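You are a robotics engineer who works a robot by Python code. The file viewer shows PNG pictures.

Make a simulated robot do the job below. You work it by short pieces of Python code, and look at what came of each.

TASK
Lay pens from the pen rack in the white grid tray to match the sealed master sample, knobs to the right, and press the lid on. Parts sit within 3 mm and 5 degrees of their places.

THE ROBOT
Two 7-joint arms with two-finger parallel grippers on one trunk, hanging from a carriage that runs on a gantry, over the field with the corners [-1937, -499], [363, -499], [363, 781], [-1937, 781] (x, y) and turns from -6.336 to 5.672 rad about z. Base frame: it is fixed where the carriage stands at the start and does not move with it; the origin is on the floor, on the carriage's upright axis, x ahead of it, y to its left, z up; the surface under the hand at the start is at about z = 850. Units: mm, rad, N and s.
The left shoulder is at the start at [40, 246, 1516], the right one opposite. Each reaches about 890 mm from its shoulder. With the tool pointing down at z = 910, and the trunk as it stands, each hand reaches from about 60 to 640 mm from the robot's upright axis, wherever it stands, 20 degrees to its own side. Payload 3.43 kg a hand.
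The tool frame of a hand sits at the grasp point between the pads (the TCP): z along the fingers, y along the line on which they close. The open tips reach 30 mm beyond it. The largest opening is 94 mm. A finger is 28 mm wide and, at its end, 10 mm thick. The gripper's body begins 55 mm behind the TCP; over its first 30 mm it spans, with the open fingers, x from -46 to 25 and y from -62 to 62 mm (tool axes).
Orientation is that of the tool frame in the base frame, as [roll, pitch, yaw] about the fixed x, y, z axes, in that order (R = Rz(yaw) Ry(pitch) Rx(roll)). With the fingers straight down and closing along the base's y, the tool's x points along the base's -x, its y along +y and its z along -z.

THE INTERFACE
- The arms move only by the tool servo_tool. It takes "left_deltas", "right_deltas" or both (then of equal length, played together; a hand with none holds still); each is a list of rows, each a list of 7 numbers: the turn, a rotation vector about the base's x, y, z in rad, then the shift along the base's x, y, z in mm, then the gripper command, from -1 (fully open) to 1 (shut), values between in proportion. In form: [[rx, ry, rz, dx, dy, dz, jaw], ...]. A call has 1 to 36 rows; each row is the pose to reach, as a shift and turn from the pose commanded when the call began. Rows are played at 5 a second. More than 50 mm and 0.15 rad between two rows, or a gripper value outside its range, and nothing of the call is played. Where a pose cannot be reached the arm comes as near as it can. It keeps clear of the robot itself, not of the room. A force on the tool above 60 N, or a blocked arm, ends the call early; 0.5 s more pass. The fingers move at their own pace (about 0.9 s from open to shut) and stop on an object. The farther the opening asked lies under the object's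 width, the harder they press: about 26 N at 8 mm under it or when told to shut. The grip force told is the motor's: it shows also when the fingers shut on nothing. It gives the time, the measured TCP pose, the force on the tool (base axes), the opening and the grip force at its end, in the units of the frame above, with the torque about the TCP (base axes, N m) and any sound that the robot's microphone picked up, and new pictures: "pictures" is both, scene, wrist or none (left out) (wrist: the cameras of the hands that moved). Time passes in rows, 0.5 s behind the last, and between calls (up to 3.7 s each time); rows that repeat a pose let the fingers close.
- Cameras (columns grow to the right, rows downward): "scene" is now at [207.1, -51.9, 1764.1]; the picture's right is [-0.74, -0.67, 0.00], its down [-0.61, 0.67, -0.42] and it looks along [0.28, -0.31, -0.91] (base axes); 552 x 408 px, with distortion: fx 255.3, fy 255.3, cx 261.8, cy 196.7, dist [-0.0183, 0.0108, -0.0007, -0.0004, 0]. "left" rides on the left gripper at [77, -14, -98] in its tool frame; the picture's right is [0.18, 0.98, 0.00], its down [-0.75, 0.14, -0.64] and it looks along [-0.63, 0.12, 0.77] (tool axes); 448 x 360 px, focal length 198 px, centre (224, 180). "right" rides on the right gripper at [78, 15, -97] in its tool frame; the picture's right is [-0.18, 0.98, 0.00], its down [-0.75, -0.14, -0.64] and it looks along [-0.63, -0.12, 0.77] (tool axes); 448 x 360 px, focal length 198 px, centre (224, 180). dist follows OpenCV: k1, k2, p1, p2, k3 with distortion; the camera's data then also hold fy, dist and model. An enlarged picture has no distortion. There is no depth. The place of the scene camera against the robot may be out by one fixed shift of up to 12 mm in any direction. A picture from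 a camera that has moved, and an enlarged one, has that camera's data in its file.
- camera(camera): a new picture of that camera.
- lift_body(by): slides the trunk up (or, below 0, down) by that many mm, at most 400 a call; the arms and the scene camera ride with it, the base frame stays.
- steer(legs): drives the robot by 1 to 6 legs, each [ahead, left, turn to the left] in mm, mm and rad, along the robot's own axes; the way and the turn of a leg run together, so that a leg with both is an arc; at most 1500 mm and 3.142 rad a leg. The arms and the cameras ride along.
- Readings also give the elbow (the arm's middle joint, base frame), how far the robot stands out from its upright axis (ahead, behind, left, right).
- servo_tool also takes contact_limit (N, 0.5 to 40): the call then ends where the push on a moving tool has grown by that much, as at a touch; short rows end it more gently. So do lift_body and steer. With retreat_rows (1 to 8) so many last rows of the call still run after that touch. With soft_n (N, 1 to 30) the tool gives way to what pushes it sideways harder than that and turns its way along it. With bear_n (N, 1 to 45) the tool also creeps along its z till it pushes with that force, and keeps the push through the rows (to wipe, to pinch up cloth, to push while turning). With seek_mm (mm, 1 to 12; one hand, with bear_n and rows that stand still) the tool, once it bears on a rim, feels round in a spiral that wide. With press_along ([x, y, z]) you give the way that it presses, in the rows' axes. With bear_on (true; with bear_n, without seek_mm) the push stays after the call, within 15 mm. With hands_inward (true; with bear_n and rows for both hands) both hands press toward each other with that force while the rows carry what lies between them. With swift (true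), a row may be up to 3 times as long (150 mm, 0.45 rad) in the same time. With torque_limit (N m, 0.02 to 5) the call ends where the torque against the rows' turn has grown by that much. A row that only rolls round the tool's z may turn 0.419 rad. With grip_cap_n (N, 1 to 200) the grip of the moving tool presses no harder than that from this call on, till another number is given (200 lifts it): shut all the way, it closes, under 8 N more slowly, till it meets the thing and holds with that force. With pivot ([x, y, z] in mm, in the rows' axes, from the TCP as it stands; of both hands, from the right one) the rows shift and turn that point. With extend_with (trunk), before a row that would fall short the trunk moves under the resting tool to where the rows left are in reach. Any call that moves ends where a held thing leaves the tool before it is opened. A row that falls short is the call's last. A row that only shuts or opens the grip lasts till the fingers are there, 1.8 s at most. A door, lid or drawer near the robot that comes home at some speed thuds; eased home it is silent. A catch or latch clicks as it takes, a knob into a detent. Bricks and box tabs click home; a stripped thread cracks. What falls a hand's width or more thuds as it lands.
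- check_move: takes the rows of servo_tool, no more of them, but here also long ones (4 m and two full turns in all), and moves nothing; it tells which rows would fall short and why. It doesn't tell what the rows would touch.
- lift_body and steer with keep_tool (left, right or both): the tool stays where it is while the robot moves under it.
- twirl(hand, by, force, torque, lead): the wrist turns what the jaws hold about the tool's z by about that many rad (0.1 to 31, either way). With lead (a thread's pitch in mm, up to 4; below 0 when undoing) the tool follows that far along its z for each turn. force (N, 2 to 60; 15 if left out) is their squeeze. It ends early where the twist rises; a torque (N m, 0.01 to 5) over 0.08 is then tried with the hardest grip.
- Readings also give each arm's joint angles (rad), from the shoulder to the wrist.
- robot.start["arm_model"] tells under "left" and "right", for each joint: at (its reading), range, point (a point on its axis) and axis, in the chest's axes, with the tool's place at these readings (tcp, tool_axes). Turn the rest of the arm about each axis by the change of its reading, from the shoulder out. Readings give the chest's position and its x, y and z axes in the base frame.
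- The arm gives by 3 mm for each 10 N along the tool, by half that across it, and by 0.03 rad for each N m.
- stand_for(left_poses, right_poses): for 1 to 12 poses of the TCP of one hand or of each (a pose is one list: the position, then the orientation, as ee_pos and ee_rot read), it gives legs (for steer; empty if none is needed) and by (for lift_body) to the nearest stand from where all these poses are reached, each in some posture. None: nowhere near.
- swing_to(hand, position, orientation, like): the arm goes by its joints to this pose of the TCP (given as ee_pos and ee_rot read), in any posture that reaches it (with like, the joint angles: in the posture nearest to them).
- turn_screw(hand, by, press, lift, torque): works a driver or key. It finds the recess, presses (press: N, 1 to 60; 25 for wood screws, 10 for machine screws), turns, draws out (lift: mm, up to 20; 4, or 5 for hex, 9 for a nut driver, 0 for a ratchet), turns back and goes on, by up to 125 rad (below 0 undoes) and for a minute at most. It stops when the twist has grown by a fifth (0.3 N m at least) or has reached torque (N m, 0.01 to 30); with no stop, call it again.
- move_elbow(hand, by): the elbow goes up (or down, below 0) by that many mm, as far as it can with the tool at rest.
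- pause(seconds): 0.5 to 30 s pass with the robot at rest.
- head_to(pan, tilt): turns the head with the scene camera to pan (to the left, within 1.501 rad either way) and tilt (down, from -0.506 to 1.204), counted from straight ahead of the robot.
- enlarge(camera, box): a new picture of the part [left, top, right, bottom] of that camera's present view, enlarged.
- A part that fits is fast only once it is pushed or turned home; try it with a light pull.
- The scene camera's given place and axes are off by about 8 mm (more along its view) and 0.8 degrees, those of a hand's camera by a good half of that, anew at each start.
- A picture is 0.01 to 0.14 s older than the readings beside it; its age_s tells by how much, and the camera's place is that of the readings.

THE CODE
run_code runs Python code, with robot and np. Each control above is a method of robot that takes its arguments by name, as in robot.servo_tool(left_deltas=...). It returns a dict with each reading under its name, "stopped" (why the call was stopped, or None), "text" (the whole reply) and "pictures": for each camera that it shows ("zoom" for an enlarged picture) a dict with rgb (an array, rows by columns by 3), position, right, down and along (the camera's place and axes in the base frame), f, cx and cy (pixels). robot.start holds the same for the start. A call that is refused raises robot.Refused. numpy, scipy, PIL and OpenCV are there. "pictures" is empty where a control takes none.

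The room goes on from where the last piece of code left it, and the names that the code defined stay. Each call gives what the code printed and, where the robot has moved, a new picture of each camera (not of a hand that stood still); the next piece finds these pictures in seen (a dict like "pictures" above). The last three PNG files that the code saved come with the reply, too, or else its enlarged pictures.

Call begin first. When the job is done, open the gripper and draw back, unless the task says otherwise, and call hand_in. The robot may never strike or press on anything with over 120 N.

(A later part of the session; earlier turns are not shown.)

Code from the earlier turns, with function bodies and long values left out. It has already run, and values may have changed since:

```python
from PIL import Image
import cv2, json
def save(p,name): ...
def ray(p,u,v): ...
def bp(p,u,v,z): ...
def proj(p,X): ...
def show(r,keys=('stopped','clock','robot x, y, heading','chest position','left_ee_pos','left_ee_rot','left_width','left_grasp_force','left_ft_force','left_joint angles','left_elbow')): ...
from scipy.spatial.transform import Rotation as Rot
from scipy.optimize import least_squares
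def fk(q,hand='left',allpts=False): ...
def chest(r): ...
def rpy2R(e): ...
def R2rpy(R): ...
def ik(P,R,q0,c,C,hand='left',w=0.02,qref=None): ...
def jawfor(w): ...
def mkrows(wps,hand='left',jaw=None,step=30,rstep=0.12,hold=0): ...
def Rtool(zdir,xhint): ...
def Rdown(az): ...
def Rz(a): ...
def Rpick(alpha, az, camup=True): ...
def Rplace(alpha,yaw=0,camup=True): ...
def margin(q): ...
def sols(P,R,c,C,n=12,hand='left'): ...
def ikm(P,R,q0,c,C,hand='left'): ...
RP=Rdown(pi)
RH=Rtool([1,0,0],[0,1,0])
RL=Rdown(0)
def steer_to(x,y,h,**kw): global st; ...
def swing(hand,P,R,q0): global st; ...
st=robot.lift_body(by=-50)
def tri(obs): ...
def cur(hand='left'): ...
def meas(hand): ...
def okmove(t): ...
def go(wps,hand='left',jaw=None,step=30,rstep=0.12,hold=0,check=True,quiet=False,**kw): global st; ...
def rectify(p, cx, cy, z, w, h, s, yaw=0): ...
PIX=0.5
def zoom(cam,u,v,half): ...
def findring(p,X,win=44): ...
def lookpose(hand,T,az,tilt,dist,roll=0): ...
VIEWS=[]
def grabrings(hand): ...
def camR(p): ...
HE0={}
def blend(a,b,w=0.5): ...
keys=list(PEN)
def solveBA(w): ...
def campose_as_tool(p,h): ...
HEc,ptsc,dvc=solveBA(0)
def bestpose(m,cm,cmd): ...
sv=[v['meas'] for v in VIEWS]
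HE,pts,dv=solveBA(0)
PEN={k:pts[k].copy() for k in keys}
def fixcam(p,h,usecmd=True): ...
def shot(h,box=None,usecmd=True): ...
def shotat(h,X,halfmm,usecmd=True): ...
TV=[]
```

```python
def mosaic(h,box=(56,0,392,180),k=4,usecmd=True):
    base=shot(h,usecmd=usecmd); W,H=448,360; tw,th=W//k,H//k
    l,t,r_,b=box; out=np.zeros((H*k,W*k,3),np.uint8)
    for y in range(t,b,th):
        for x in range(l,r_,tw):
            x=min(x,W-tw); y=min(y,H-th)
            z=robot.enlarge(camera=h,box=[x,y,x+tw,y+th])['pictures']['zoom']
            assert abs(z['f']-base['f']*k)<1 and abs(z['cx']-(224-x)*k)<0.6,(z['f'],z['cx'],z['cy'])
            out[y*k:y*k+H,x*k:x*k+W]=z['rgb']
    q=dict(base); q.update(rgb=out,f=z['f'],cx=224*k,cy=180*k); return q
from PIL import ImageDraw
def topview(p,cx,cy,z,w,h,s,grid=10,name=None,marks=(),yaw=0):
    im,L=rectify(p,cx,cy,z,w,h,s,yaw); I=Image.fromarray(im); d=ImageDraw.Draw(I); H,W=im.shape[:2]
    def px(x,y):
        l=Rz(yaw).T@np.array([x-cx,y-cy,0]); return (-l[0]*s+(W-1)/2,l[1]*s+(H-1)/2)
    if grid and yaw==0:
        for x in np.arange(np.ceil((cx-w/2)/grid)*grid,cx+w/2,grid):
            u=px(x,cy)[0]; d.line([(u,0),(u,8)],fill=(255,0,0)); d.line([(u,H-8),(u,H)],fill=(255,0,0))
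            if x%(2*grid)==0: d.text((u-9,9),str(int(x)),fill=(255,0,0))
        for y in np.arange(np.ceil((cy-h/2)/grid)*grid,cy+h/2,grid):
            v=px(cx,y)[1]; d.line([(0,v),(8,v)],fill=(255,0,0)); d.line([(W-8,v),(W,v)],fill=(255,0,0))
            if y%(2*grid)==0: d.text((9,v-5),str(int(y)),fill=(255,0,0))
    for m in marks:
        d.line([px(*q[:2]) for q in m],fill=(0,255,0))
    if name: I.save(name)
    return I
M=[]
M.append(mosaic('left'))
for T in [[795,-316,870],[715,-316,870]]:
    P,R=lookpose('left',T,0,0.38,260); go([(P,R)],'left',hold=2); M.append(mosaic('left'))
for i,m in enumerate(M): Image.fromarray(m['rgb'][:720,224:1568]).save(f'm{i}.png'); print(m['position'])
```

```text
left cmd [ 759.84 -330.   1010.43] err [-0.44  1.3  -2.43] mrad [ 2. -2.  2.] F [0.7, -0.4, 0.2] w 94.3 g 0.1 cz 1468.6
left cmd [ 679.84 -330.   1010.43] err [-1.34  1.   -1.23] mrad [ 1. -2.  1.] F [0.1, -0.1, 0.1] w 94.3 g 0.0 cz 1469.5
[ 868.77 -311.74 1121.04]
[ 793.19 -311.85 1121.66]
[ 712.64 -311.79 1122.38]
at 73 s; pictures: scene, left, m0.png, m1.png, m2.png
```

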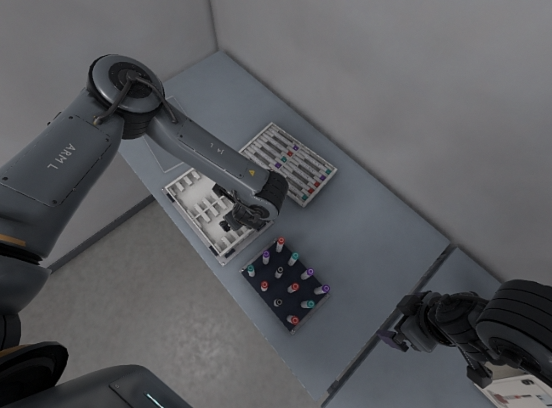

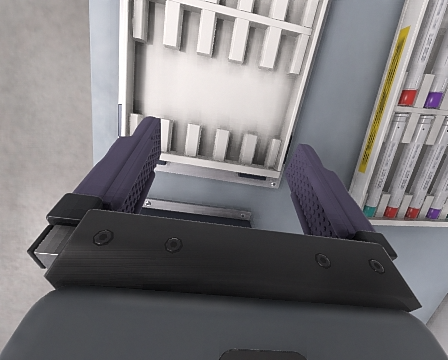

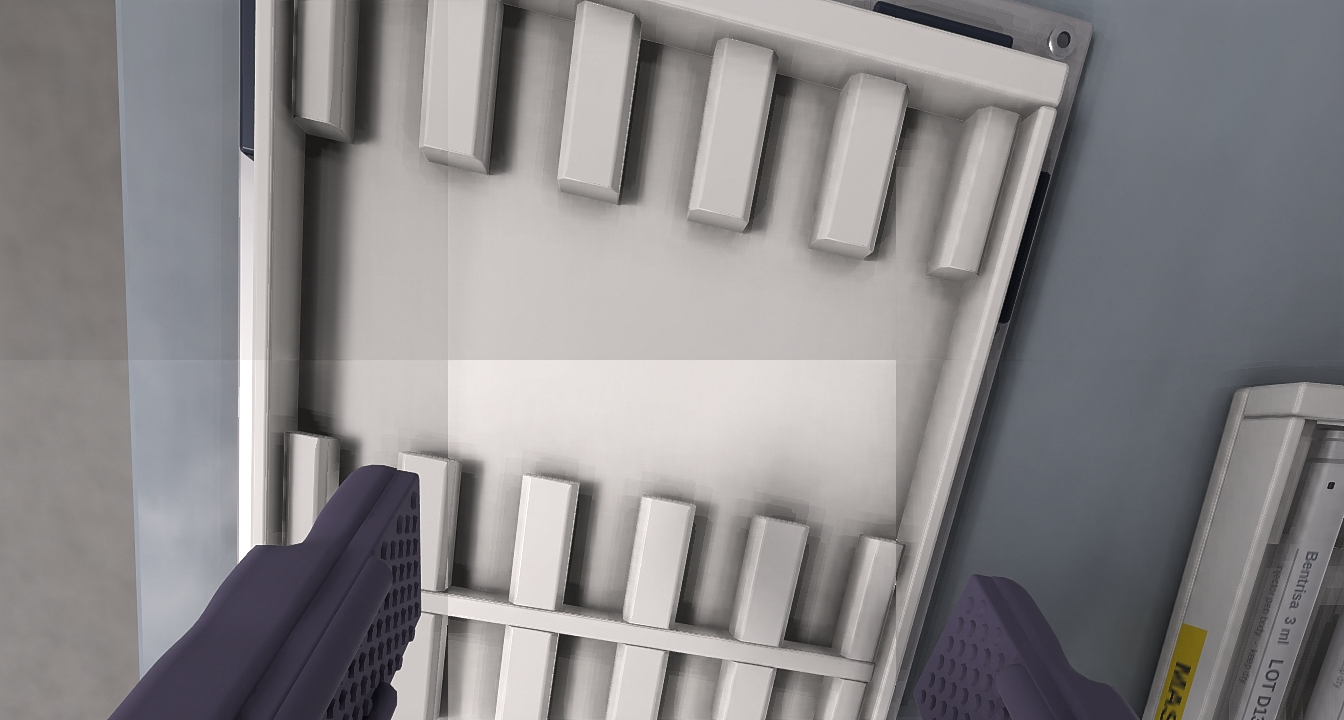

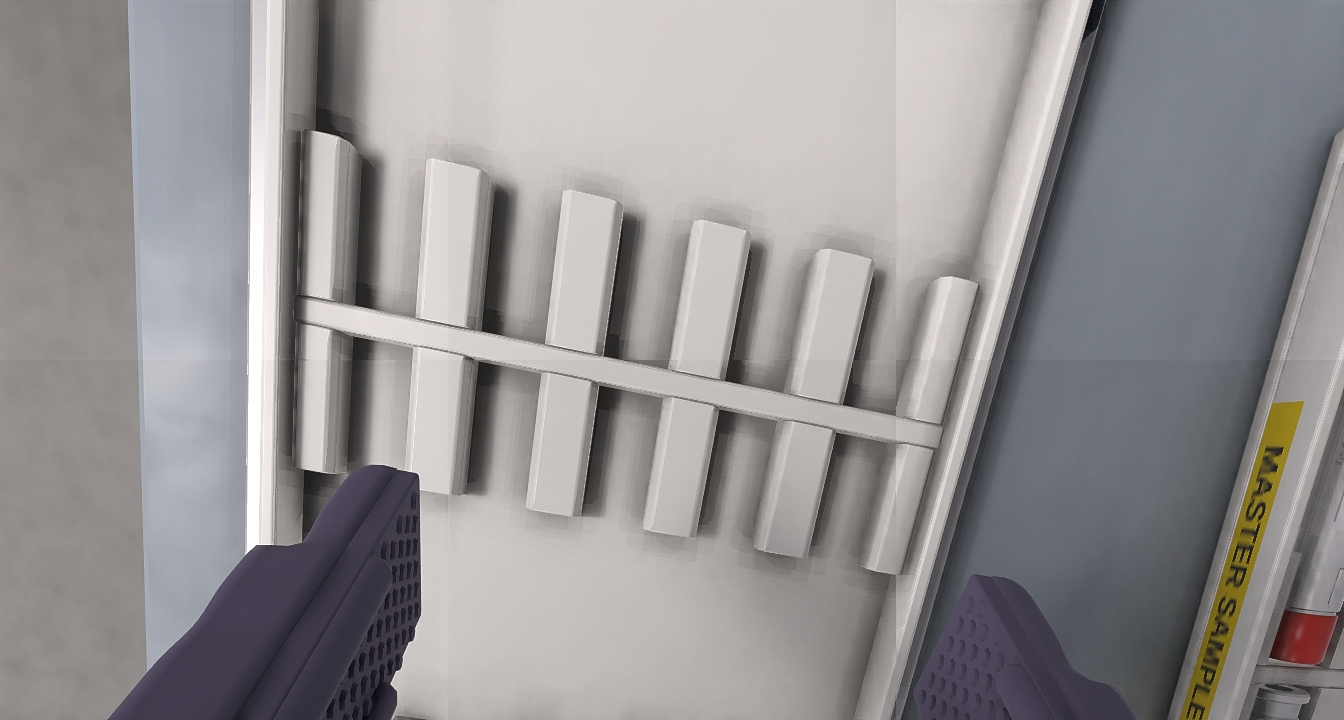

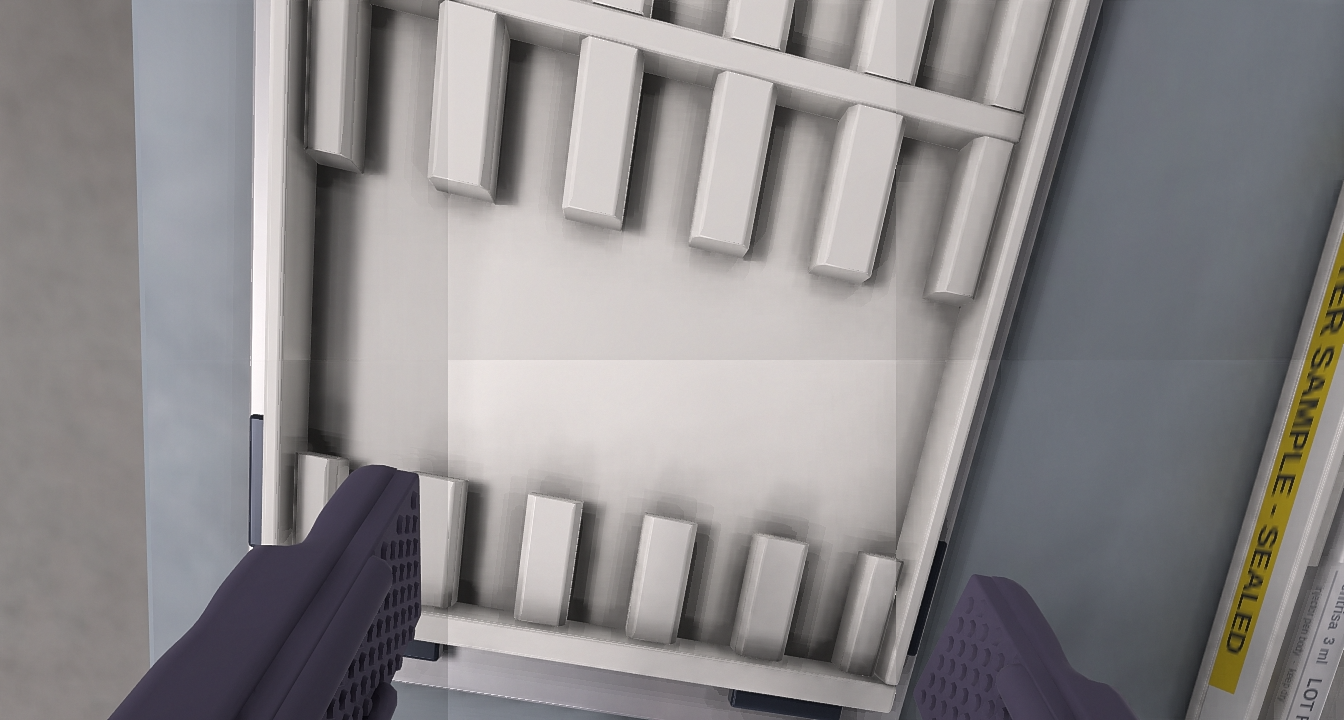

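```python
def T2(*obs):
    o=[(M[i],u+224,v) for i,u,v in obs]; X=tri(o); return X,[ (proj(p,X)[0]-[u,v]).round(1) for p,u,v in o]
print('stub top L free end',T2((0,647,494),(1,698,220)),T2((0,529,474),(1,569,190)))
print('stub top R free end',T2((1,650,530),(2,697,236)),T2((1,533,511),(2,570,205)))
print('divider end',T2((0,872,665),(1,940,427),(2,1022,116)))
print('stub/div',T2((1,668,397),(2,724,72)))
print('floor',T2((1,697,537),(2,745,256)))
for i,m in enumerate(M): topview(m,[870,795,715][i],-314,871,200,230,4.5,name=f't{i}.png')
```

```text
stub top L free end (array([ 855.8 , -324.54,  871.22]), [array([0.6, 0.1]), array([-0.6, -0.1])]) (array([ 855.39, -289.01,  873.15]), [array([0.6, 0.1]), array([-0.6, -0.2])])
stub top R free end (array([ 771.22, -325.67,  871.99]), [array([-0.8, -0.1]), array([0.9, 0.2])]) (array([ 770.9 , -290.31,  875.37]), [array([-0.1, -0. ]), array([0.1, 0. ])])
divider end (array([ 815.79, -406.31,  874.45]), [array([ 0.1, -0.8]), array([-0.6,  1.8]), array([ 0.6, -1.2])])
stub/div (array([ 809.68, -324.95,  871.51]), [array([1.1, 0.2]), array([-1.2, -0.3])])
floor (array([ 770.94, -341.08,  863.62]), [array([-1.7, -0.3]), array([1.9, 0.3])])
at 73 s; pictures: t0.png, t1.png, t2.png
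```

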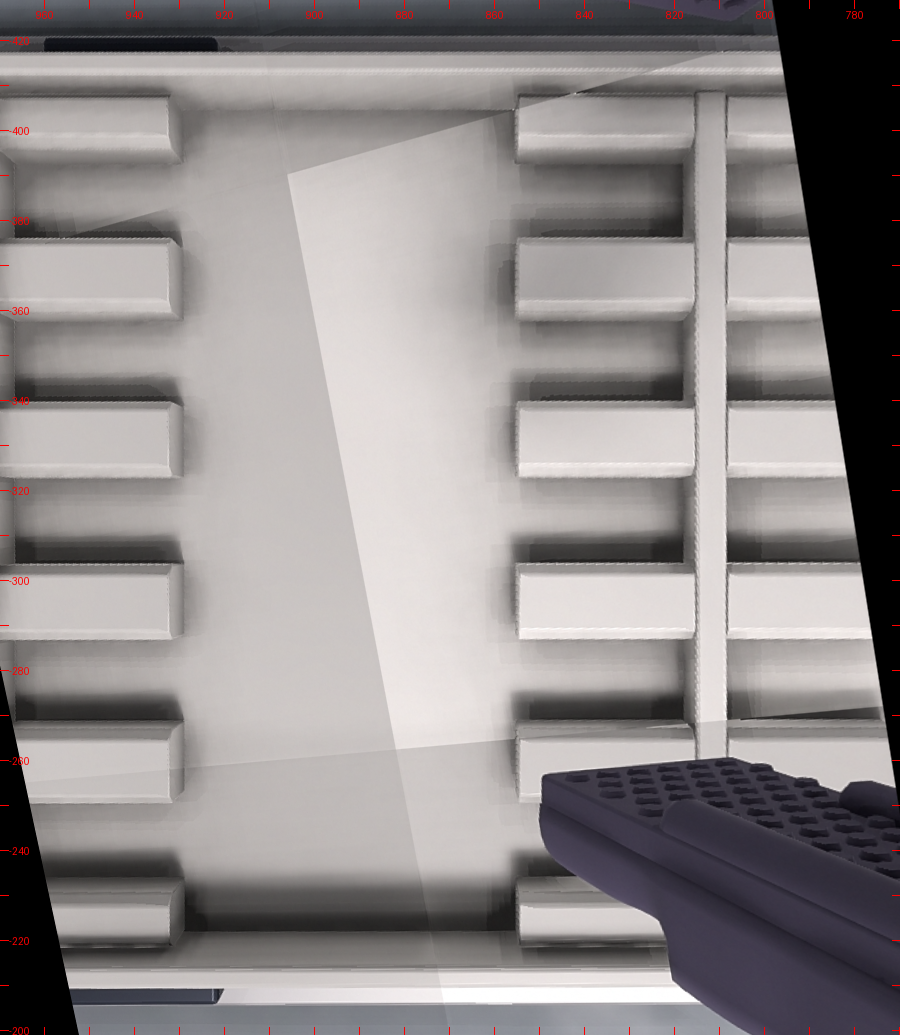

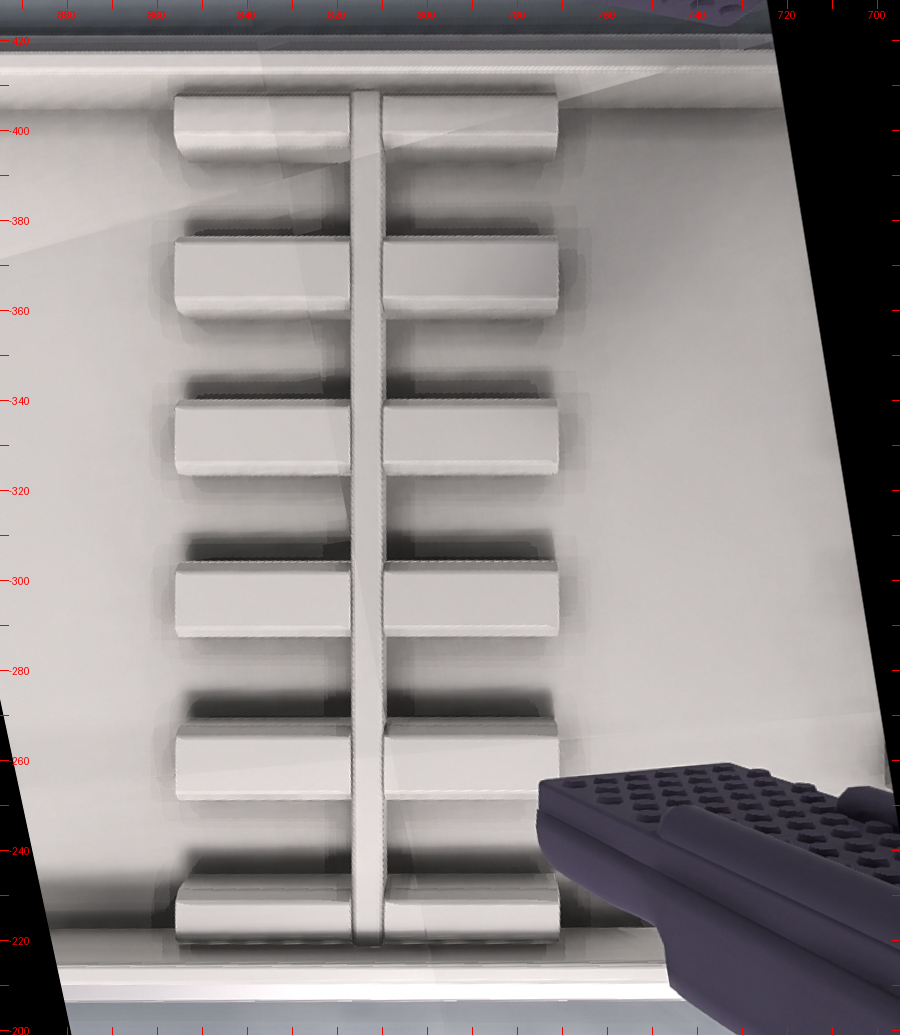

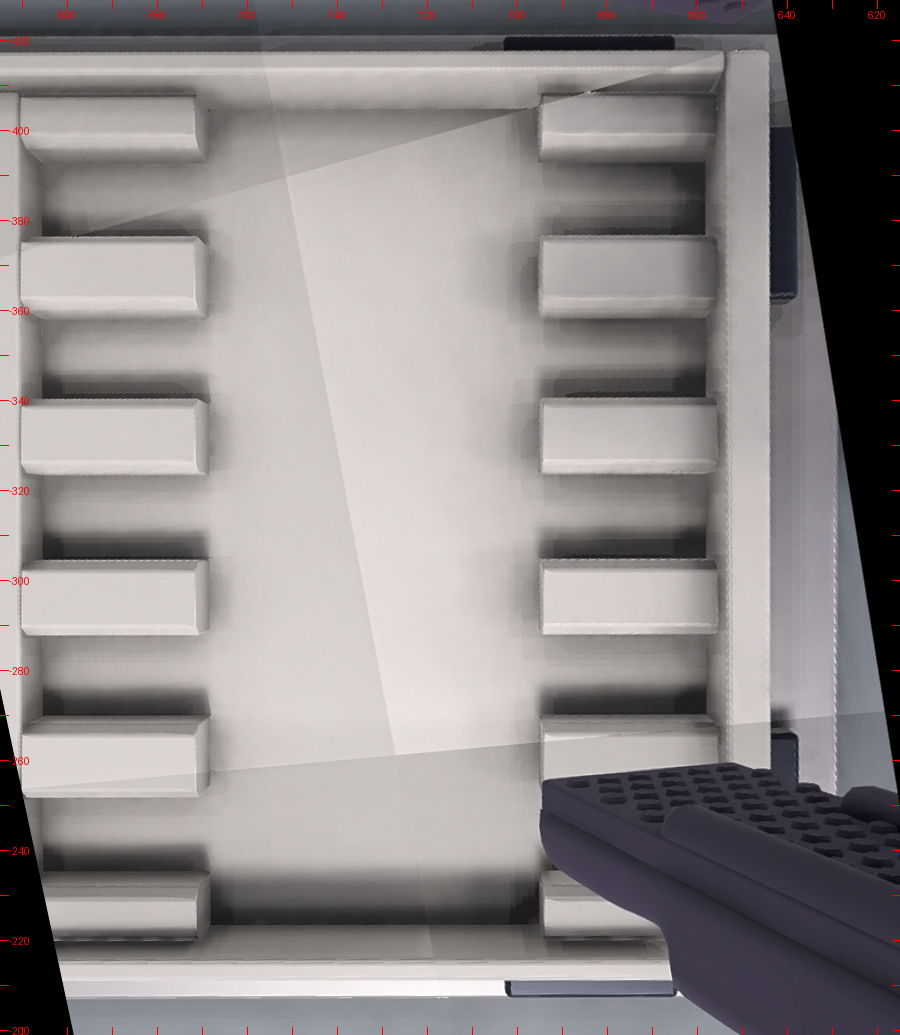

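```python
go([([780,-314,1130],RL)],'left',jaw=jawfor(18),hold=2)
go([([400,-340,1165],RP)],'right',hold=1)
go([([600,-314,1110],RH)],'right',hold=2); print(st['right_joint angles'],st['right_elbow'])
go([([700,-314,1132],RL)],'left',hold=2); print(st['left_joint angles'],st['left_elbow'])
p=shotat('right',[700,-314,1125],60); save(p,'f.png')
```

```text
left cmd [ 780. -314. 1130.] err [ 0.1 -0.4  1.4] mrad [ 2.  1. -4.] F [-0.1, -0.1, 0.0] w 17.8 g 0.2 cz 1471.3
right cmd [ 400. -340. 1165.] err [-0.3  1.6 -0.5] mrad [-2.  2. -5.] F [-0.2, -0.6, -0.5] w 93.9 g 0.1 cz 1470.9
right cmd [ 600. -314. 1110.] err [-0.8 -1.8 -1.7] mrad [ 1. -1. -1.] F [-0.1, -0.6, 0.0] w 93.9 g 0.1 cz 1471.1
[0.663, 0.466, -1.628, 1.724, 0.271, 0.141, 2.274] [63.8, -319.0, 1220.8]
left cmd [ 700. -314. 1132.] err [ 1.  -1.5  0.5] mrad [ 2.  1. -2.] F [-0.2, 0.2, -0.2] w 17.8 g 0.1 cz 1475.9
[1.719, 0.857, -2.016, 2.084, -1.234, -0.075, 0.922] [901.6, -139.2, 1496.3]
at 83 s; pictures: scene, right, left, f.png
```

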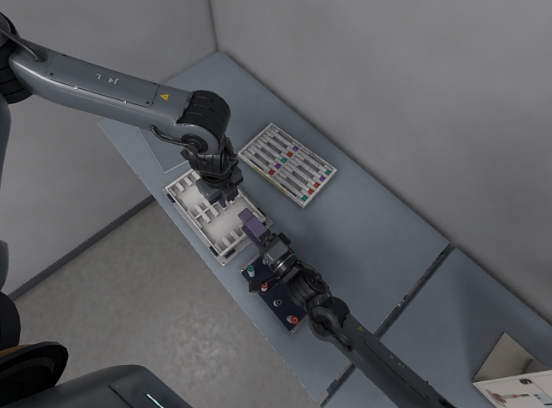

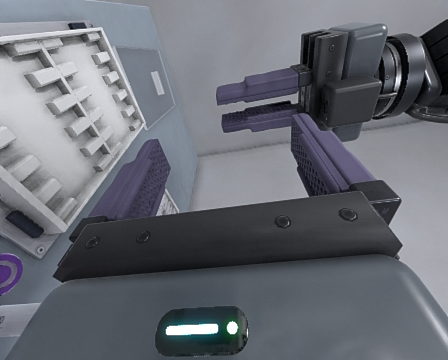

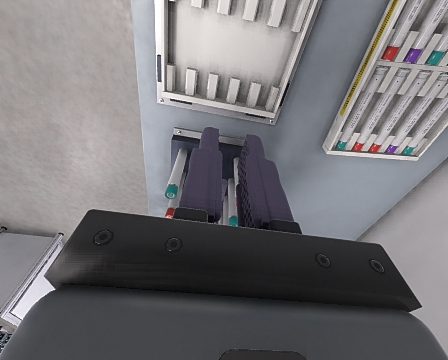

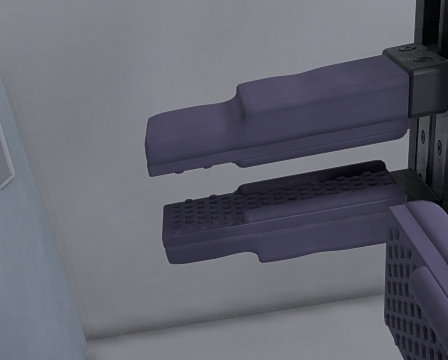

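```python
def planeview(p,O,ex,ey,w,h,s,name=None,grid=5,lab=None):
    a=(np.arange(int(w*s))-(int(w*s)-1)/2)/s; b=(np.arange(int(h*s))-(int(h*s)-1)/2)/s
    A,B=np.meshgrid(a,b); L=np.array(O,float)+A[...,None]*np.array(ex,float)+B[...,None]*np.array(ey,float)
    uv=proj(p,L.reshape(-1,3)).reshape(*A.shape,2).astype(np.float32)-PIX
    im=cv2.remap(np.asarray(p['rgb']),uv[...,0],uv[...,1],cv2.INTER_CUBIC)
    I=Image.fromarray(im); d=ImageDraw.Draw(I); H,W=im.shape[:2]
    if grid:
        for t in np.arange(-(w//2//grid)*grid,w/2,grid):
            u=t*s+(W-1)/2; d.line([(u,0),(u,7)],fill=(255,255,0)); d.line([(u,H-7),(u,H)],fill=(255,255,0))
            if t%(2*grid)==0: d.text((u-6,8),str(int(t)),fill=(255,255,0))
        for t in np.arange(-(h//2//grid)*grid,h/2,grid):
            v=t*s+(H-1)/2; d.line([(0,v),(7,v)],fill=(255,255,0)); d.line([(W-7,v),(W,v)],fill=(255,255,0))
            if t%(2*grid)==0: d.text((9,v-5),str(int(t)),fill=(255,255,0))
    if name: I.save(name)
    return I
go([([700,-262,1132],RL)],'left',hold=2)
p=shotat('right',[700,-262,1125],60); print(p['position'])
planeview(p,[690,-262,1132],[0,-1,0],[0,0,-1],70,90,10,'f.png')
p=shotat('left',[700,-262,1112],45); print(p['position'])
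planeview(p,[700,-262-9,1132],[1,0,0],[0,0,-1],70,90,10,'g.png')
```

```text
left cmd [ 700. -262. 1132.] err [ 0.6 -1.2  0. ] mrad [-1.  1. -2.] F [0.0, -1.3, 0.2] w 17.8 g 0.0 cz 1469.4
[ 500.54 -243.21 1122.92]
[ 773.02 -245.33 1224.03]
at 83 s; pictures: scene, left, f.png, g.png
```

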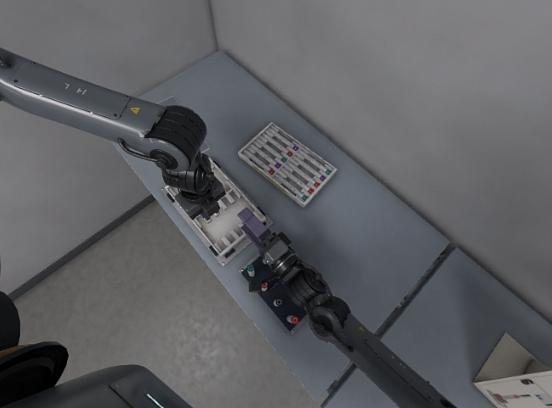

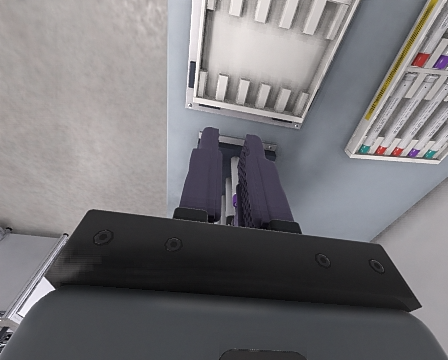

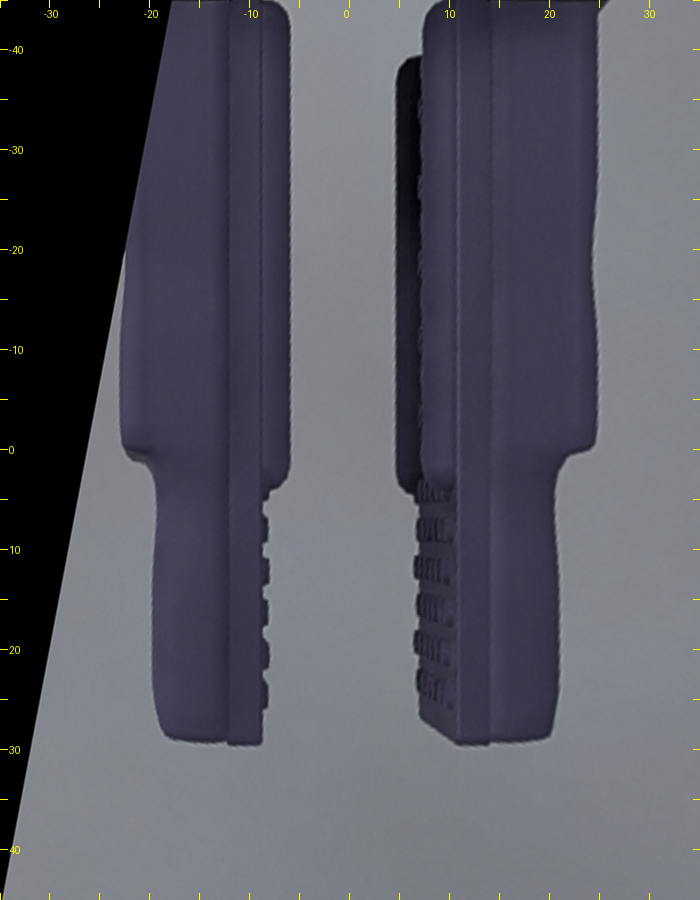

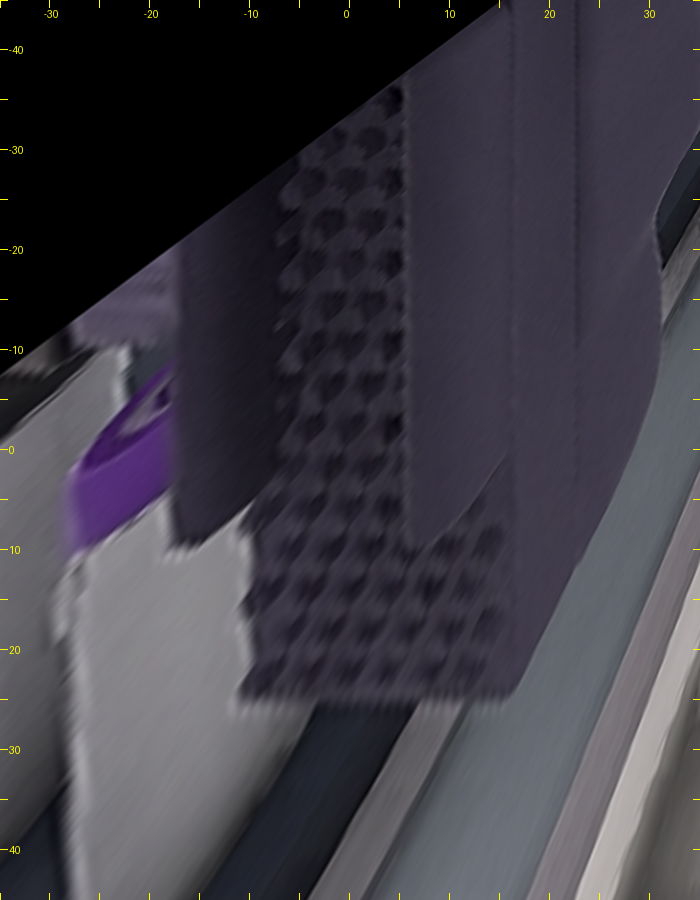

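```python
go([([760,-314,1130],RL)],'left')
go([([480,-316,1150],RP)],'right',jaw=jawfor(36),hold=1)
go([([733,-313.9,960],RL),([733,-313.9,898],RL)],'left',hold=2)
def fmean(hand,t=0.6):
    global st
    st=robot.pause(seconds=t); return np.array(st[hand+'_ft_force'])
print(fmean('left'))
for zz in [894,893,892,891,890,889,888,887]:
    r=go([([733,-313.9,zz],RL)],'left',hold=3,check=False)
    if r['left_ft_force'][2]>4: break
```

```text
left cmd [ 760. -314. 1130.] err [ 0.7 -1.4 -2.3] mrad [ 3.  1. -4.] F [-0.8, -0.2, -0.2] w 17.8 g 0.0 cz 1469.3
right cmd [ 480. -316. 1150.] err [-0.4 -0.3  0.4] mrad [-1. -3.  1.] F [-0.2, 0.1, 0.0] w 36.4 g 0.1 cz 1464.7
left cmd [ 733.  -313.9  898. ] err [-0.5  0.3  0.4] mrad [ 2.  1. -2.] F [0.2, -0.7, -0.5] w 17.8 g 0.1 cz 1466.1
[-0.1  0.3 -0.2]
left cmd [ 733.  -313.9  894. ] err [-1.9  0.4 -0.6] mrad [ 2.  1. -2.] F [0.1, 0.3, -0.1] w 17.8 g 0.0 cz 1466.1
left cmd [ 733.  -313.9  893. ] err [-1.7  0.2 -0.1] mrad [ 2.  1. -2.] F [0.1, 0.2, 2.5] w 17.7 g 0.0 cz 1466.1
left cmd [ 733.  -313.9  892. ] err [-1.7  0.2  0.9] mrad [ 2.  1. -2.] F [0.8, -0.6, 2.4] w 17.5 g 0.1 cz 1466.1
left cmd [ 733.  -313.9  891. ] err [-1.7  0.1  1.9] mrad [-1.  1. -2.] F [-1.3, -1.1, 5.0] w 17.4 g 0.1 cz 1466.1
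at 95 s; pictures: scene, right, left
```

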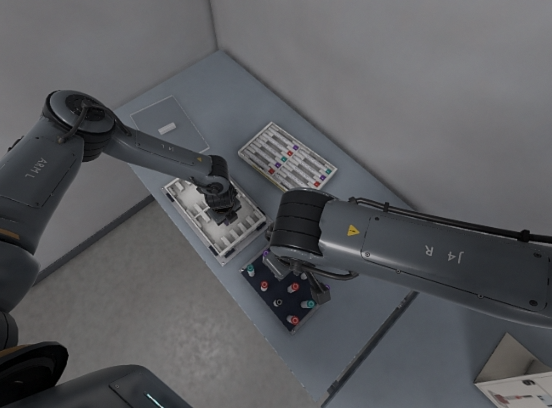

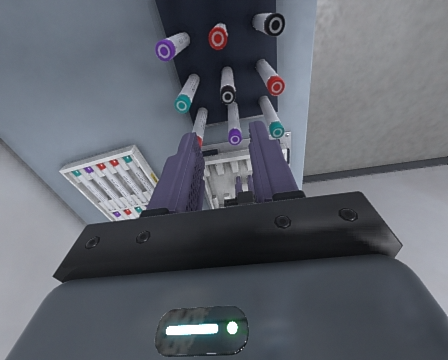

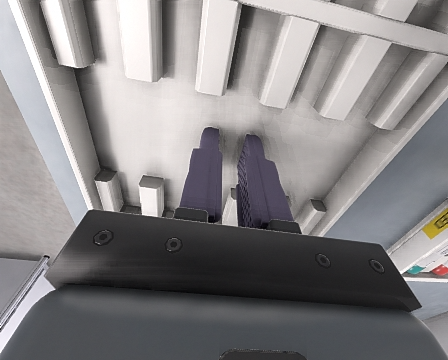

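```python
go([([733,-313.9,896],RL)],'left',hold=2)
m=mosaic('left',(112,0,336,180)); M.append(m); print(m['position'])
topview(m,770,-314,875,110,110,8,grid=5,name='t0.png',marks=[[(830,-313.9),(700,-313.9)],[(809.6,-360),(809.6,-260)]])
go([([733,-313.9,930],RL),([893.7,-313.9,930],RL),([893.7,-313.9,900],RL)],'left',hold=2)
m=mosaic('left',(112,0,336,180)); M.append(m); print(m['position'])
topview(m,930.7,-314,875,110,110,8,grid=5,name='t1.png',marks=[[(990,-313.9),(860,-313.9)],[(970.3,-360),(970.3,-260)]])
```

```text
left cmd [ 733.  -313.9  896. ] err [-0.6  0.4 -0.6] mrad [ 2.  1. -2.] F [0.1, -0.4, 0.5] w 17.6 g 0.1 cz 1466.1
[ 805.84 -296.5   987.44]
left cmd [ 893.7 -313.9  900. ] err [ 1.   0.8 -0.6] mrad [ 2.  1. -2.] F [0.2, -0.2, -0.1] w 17.6 g 0.2 cz 1465.6
[ 967.16 -296.16  991.53]
at 98 s; pictures: scene, left, t0.png, t1.png
```

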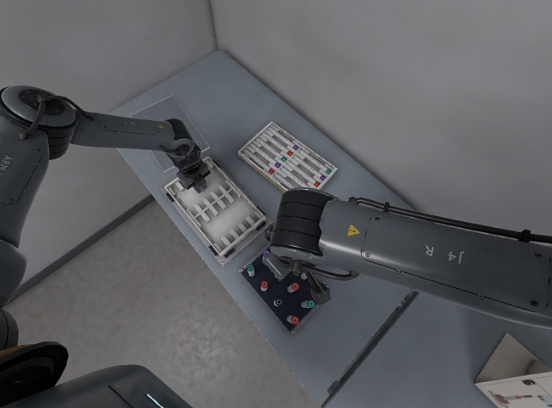

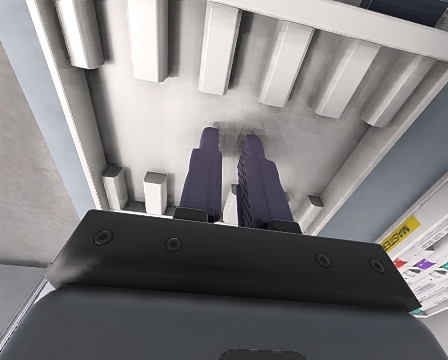

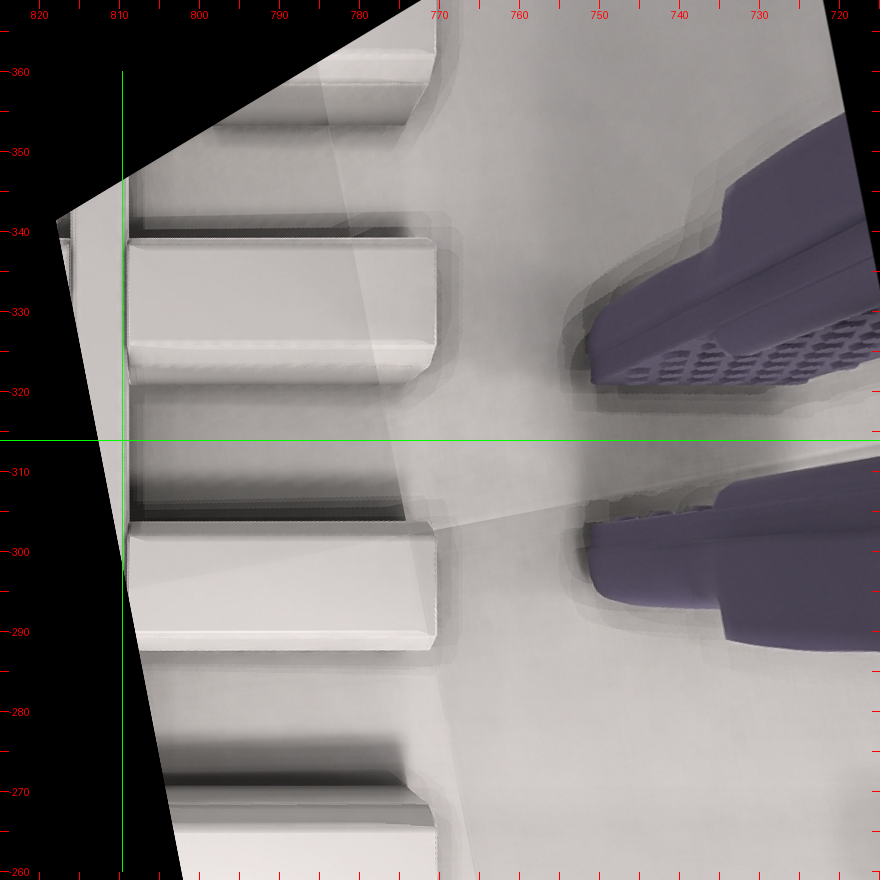

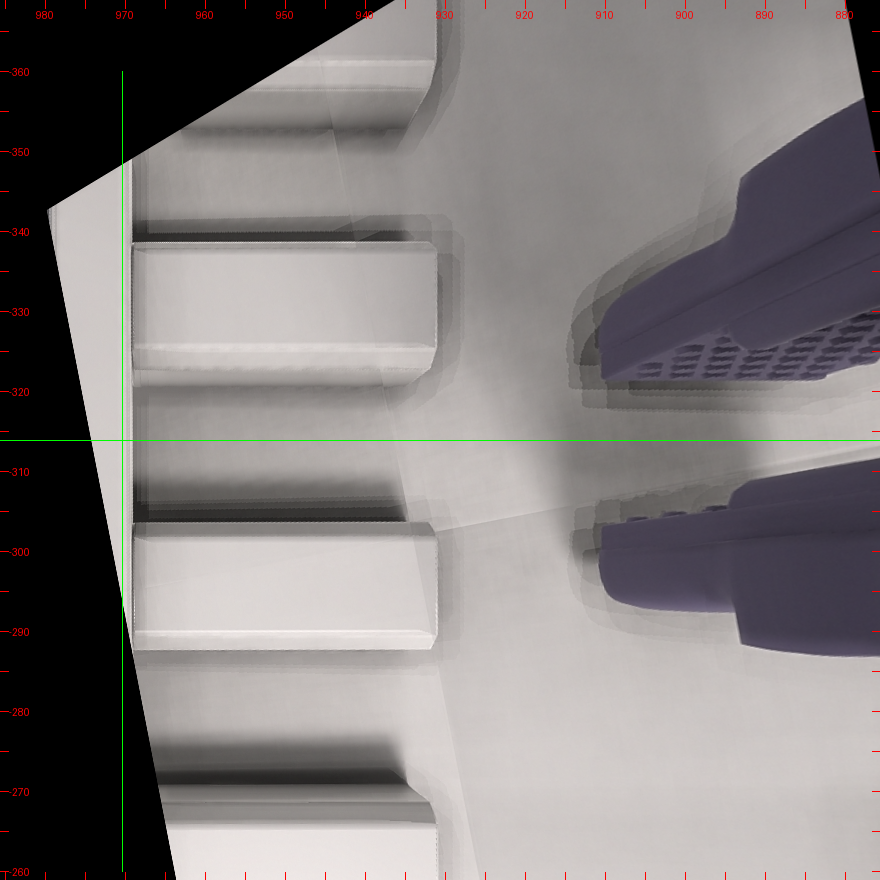

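```python
SX={'R':732.6,'L':892.9}; SY=[-385.9,-349.9,-313.9,-277.9,-241.9]
go([([893,-313.9,960],RL),([790,-313.9,1130],RL)],'left',jaw=jawfor(40),hold=1)
k=(0,2); X=PEN[k]
go([([X[0],X[1],1060],RP)],'right',hold=2)
p=shotat('right',X,30); P,sc=findring(p,X); print(P-X,sc)
go([([X[0],X[1],1011],RP)],'right',hold=2,step=15,contact_limit=5)
p=shotat('right',X,35); save(p,'a.png'); P,sc=findring(p,X); print(P-X,sc)
```

```text
left cmd [ 790.  -313.9 1130. ] err [ 0.7 -1.2  0.1] mrad [ 2. -1. -2.] F [1.2, -0.1, 1.7] w 39.9 g 0.0 cz 1465.7
right cmd [ 539.85 -371.65 1060.  ] err [ 0.75  0.35 -0.7 ] mrad [-1. -3.  1.] F [-0.4, 0.6, -0.3] w 36.4 g 0.1 cz 1465.7
[ 0.11 -0.08  0.  ] 0.9131764
right cmd [ 539.85 -371.65 1011.  ] err [-0.45 -0.45  0.5 ] mrad [-1. -3.  1.] F [0.3, -0.9, 0.4] w 36.4 g 0.1 cz 1469.4
[ 0.98 -0.1   0.  ] 0.8895598
at 105 s; pictures: scene, right, left, a.png
```

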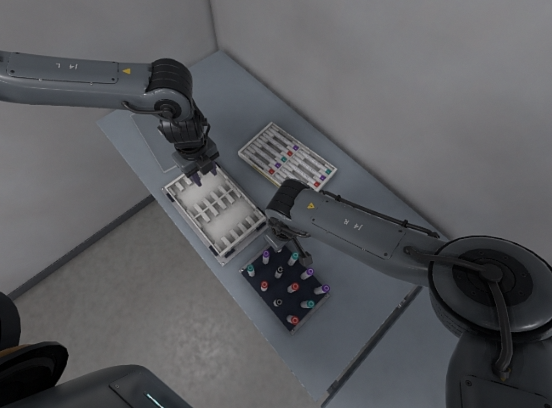

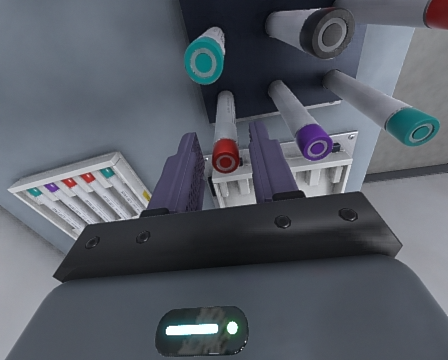

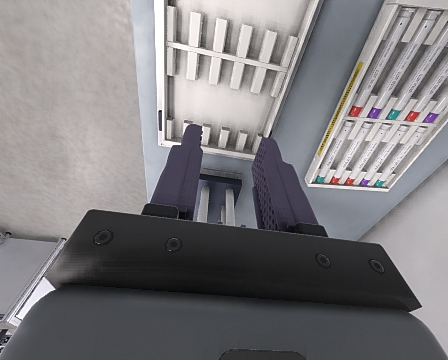

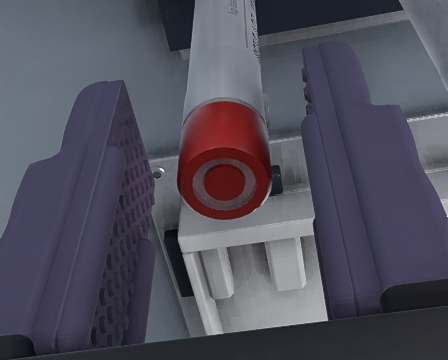

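```python
def grip(hand,jaw,n=2,**kw):
    P,R=cur(hand); return go([(P,R)],hand,jaw=jaw,hold=n,check=False,**kw)
grip('right',1.0,4)
go([([X[0],X[1],1031],RP)],'right',hold=2,step=10,contact_limit=10)
go([([X[0],X[1],1081],RP)],'right',hold=2,step=10,contact_limit=10)
```

```text
right cmd [ 539.85 -371.65 1011.  ] err [-0.45 -0.45  0.6 ] mrad [-1. -3.  1.] F [0.4, -0.8, 0.5] w 17.5 g 25.5 cz 1469.4
right cmd [ 539.85 -371.65 1031.  ] err [-1.05 -0.45 -0.2 ] mrad [-1. -5.  1.] F [0.1, -0.2, -0.2] w 17.5 g 25.8 cz 1470.1
right cmd [ 539.85 -371.65 1081.  ] err [-0.25  1.45  1.4 ] mrad [-1. -3.  1.] F [0.0, -0.3, 0.1] w 17.5 g 25.7 cz 1470.1
at 111 s; pictures: scene, right
```

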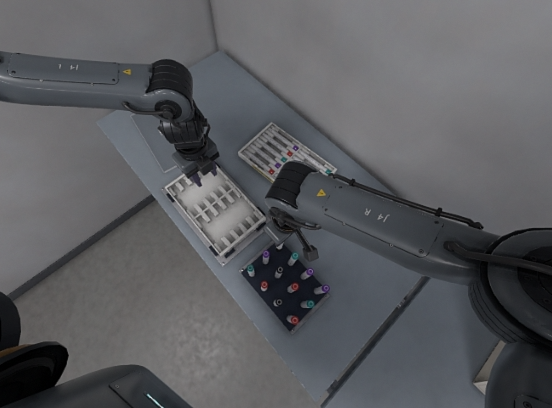

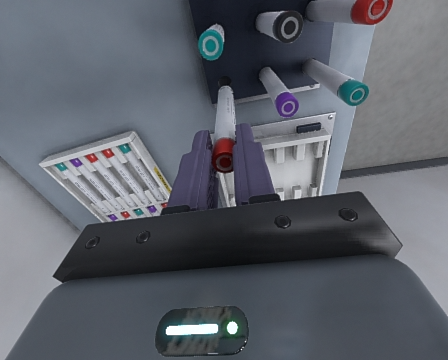

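```python
HP=np.array([600,-314,1110.])
go([([790,-314,1185],RL)],'left')
go([([X[0],X[1],1180],RP)],'right')
go([(HP,RH)],'right',hold=2); print(st['right_joint angles'],st['right_elbow'])
go([([682,-314,1185],RL)],'left',hold=2)
m=mosaic('left',(168,0,280,180)); 
topview(m,700,-314,1110,170,60,6,grid=5,name='t0.png')
p=shotat('right',HP+[85,0,0],85); print(p['position'])
planeview(p,HP+[80,0,0],[1,0,0],[0,0,-1],180,50,6,'t1.png')
```

```text
left cmd [ 790. -314. 1185.] err [-2.   0.7 -0.8] mrad [ 2.  1. -2.] F [-0.4, 0.6, -0.5] w 39.9 g 0.1 cz 1469.2
right cmd [ 539.85 -371.65 1180.  ] err [-1.05  0.45  0.9 ] mrad [-1. -3.  1.] F [0.0, -0.5, 0.3] w 17.5 g 25.8 cz 1472.3
right cmd [ 600. -314. 1110.] err [-0.1 -0.1 -0.4] mrad [-1.  6. -3.] F [0.1, 0.3, 0.7] w 17.5 g 25.9 cz 1468.8
[0.621, 0.468, -1.566, 1.735, 0.216, 0.134, 2.241] [63.3, -313.5, 1210.9]
left cmd [ 682. -314. 1185.] err [-1.6  1.2 -0.6] mrad [ 2. -1. -2.] F [0.9, -0.9, -0.5] w 39.9 g 0.0 cz 1471.6
[ 500.96 -242.2  1123.83]
at 119 s; pictures: scene, right, left, t0.png, t1.png
```

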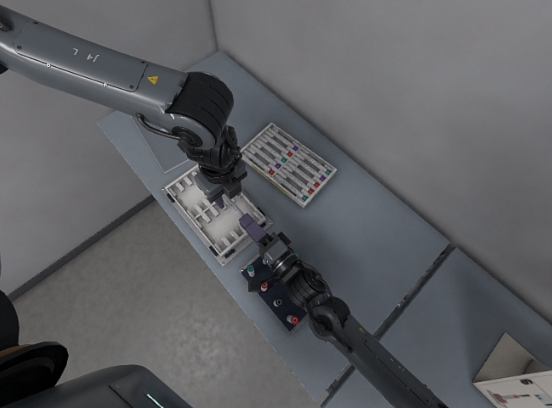

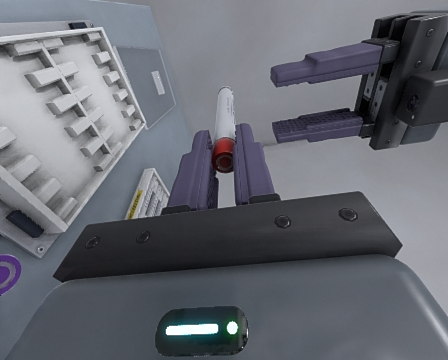

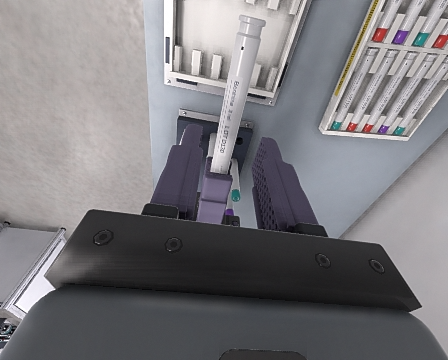

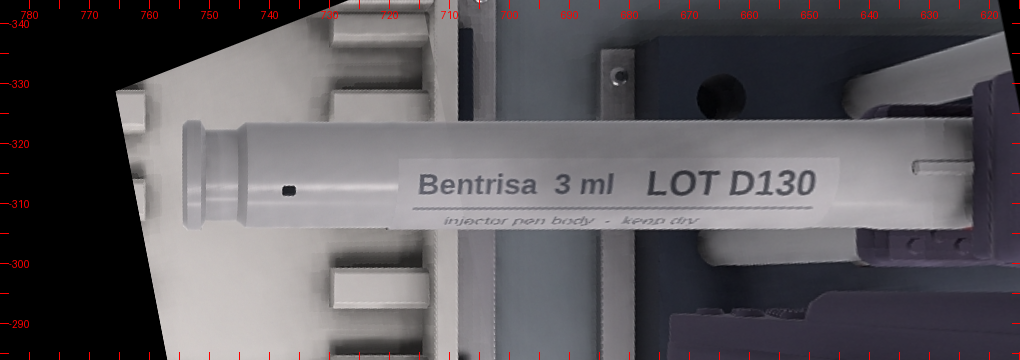

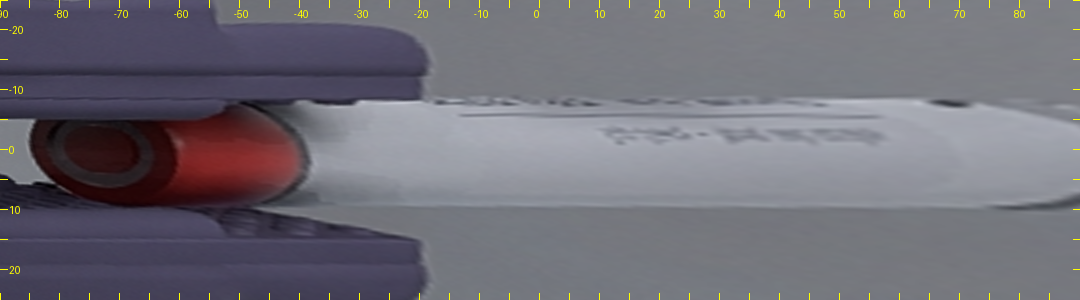

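```python
go([([680.2,-314.8,1132],RL)],'left',hold=2,step=15,contact_limit=5)
p=shotat('right',HP+[70,0,0],50); save(p,'a.png')
planeview(p,[666.2,-314.8,1110],[0,-1,0],[0,0,-1],80,60,8,'t1.png')
m=mosaic('left',(168,0,280,180)); 
topview(m,710,-314,1110,120,60,8,grid=5,name='t0.png')
```

```text
left cmd [ 680.2 -314.8 1132. ] err [-0.4 -0.7 -0.7] mrad [ 2. -1. -2.] F [-0.1, 1.2, -0.6] w 39.9 g 0.1 cz 1471.6
at 121 s; pictures: scene, left, a.png, t1.png, t0.png
```

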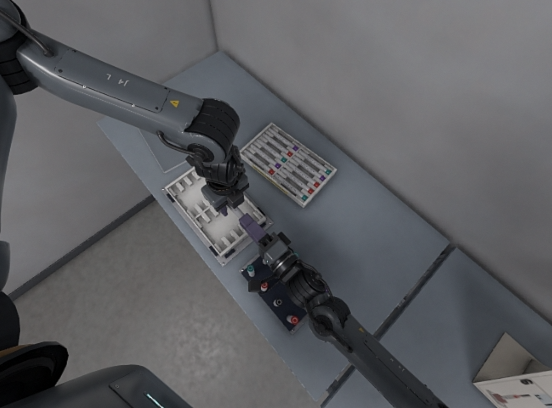

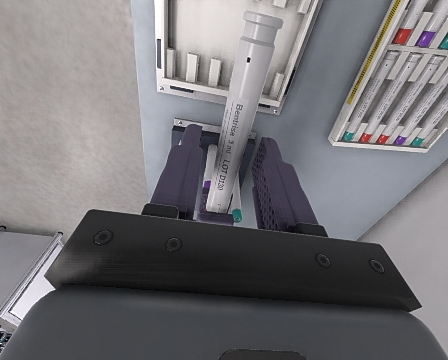

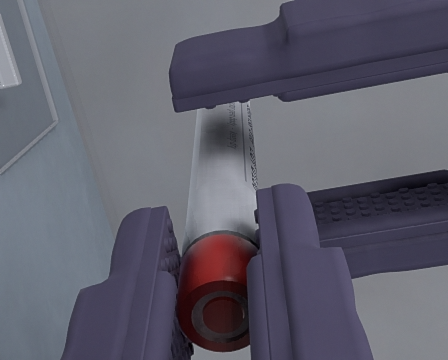

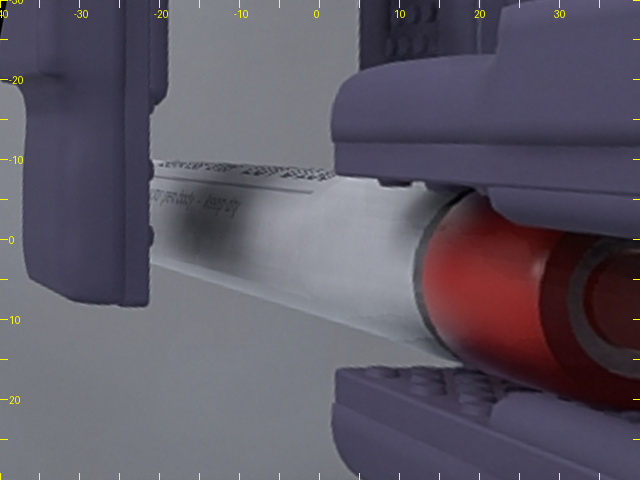

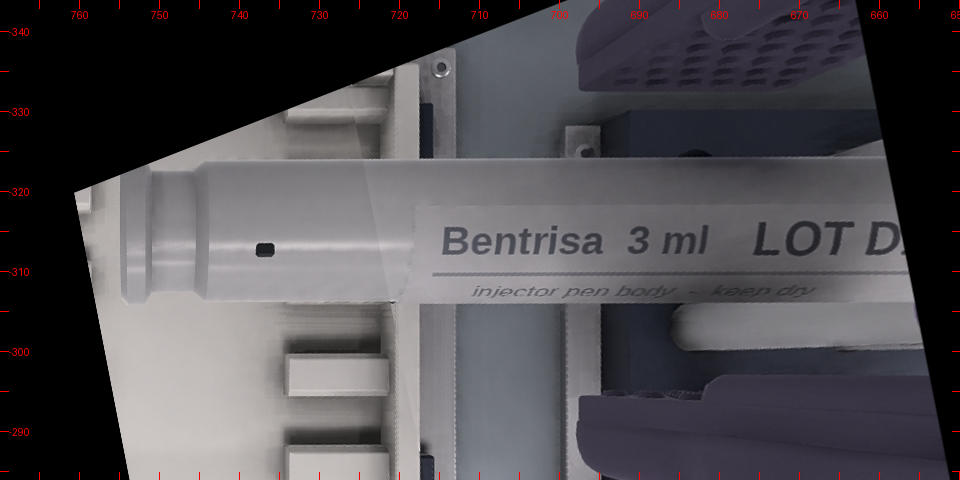

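```python
grip('left',1.0,4); print(st['right_ft_force'])
grip('right',jawfor(36),3); print(st['left_ft_force'])
go([(HP+[-70,0,10],RH)],'right',hold=0)
def penedges(p,z,xs,yc):
    pass
m=mosaic('left',(168,0,280,180)); 
topview(m,710,-314,1110,120,60,8,grid=5,name='t0.png')
```

```text
left cmd [ 680.2 -314.8 1132. ] err [-0.4 -0.9 -0.6] mrad [ 2. -1. -2.] F [-0.8, -1.2, 0.4] w 17.6 g 26.3 cz 1471.6
[0.1, 0.8, 0.5]
right cmd [ 600. -314. 1110.] err [-0.2  0.1 -0.4] mrad [-0.  5.  0.] F [0.3, 0.1, -0.6] w 36.3 g 0.1 cz 1471.6
[-0.2, 0.3, 0.2]
right cmd [ 530. -314. 1120.] err [0.8 0.2 0.4] mrad [ 0.  5. -2.] F [-0.1, -0.3, 0.1] w 36.3 g 0.1 cz 1466.5
at 125 s; pictures: scene, right, left, t0.png
```

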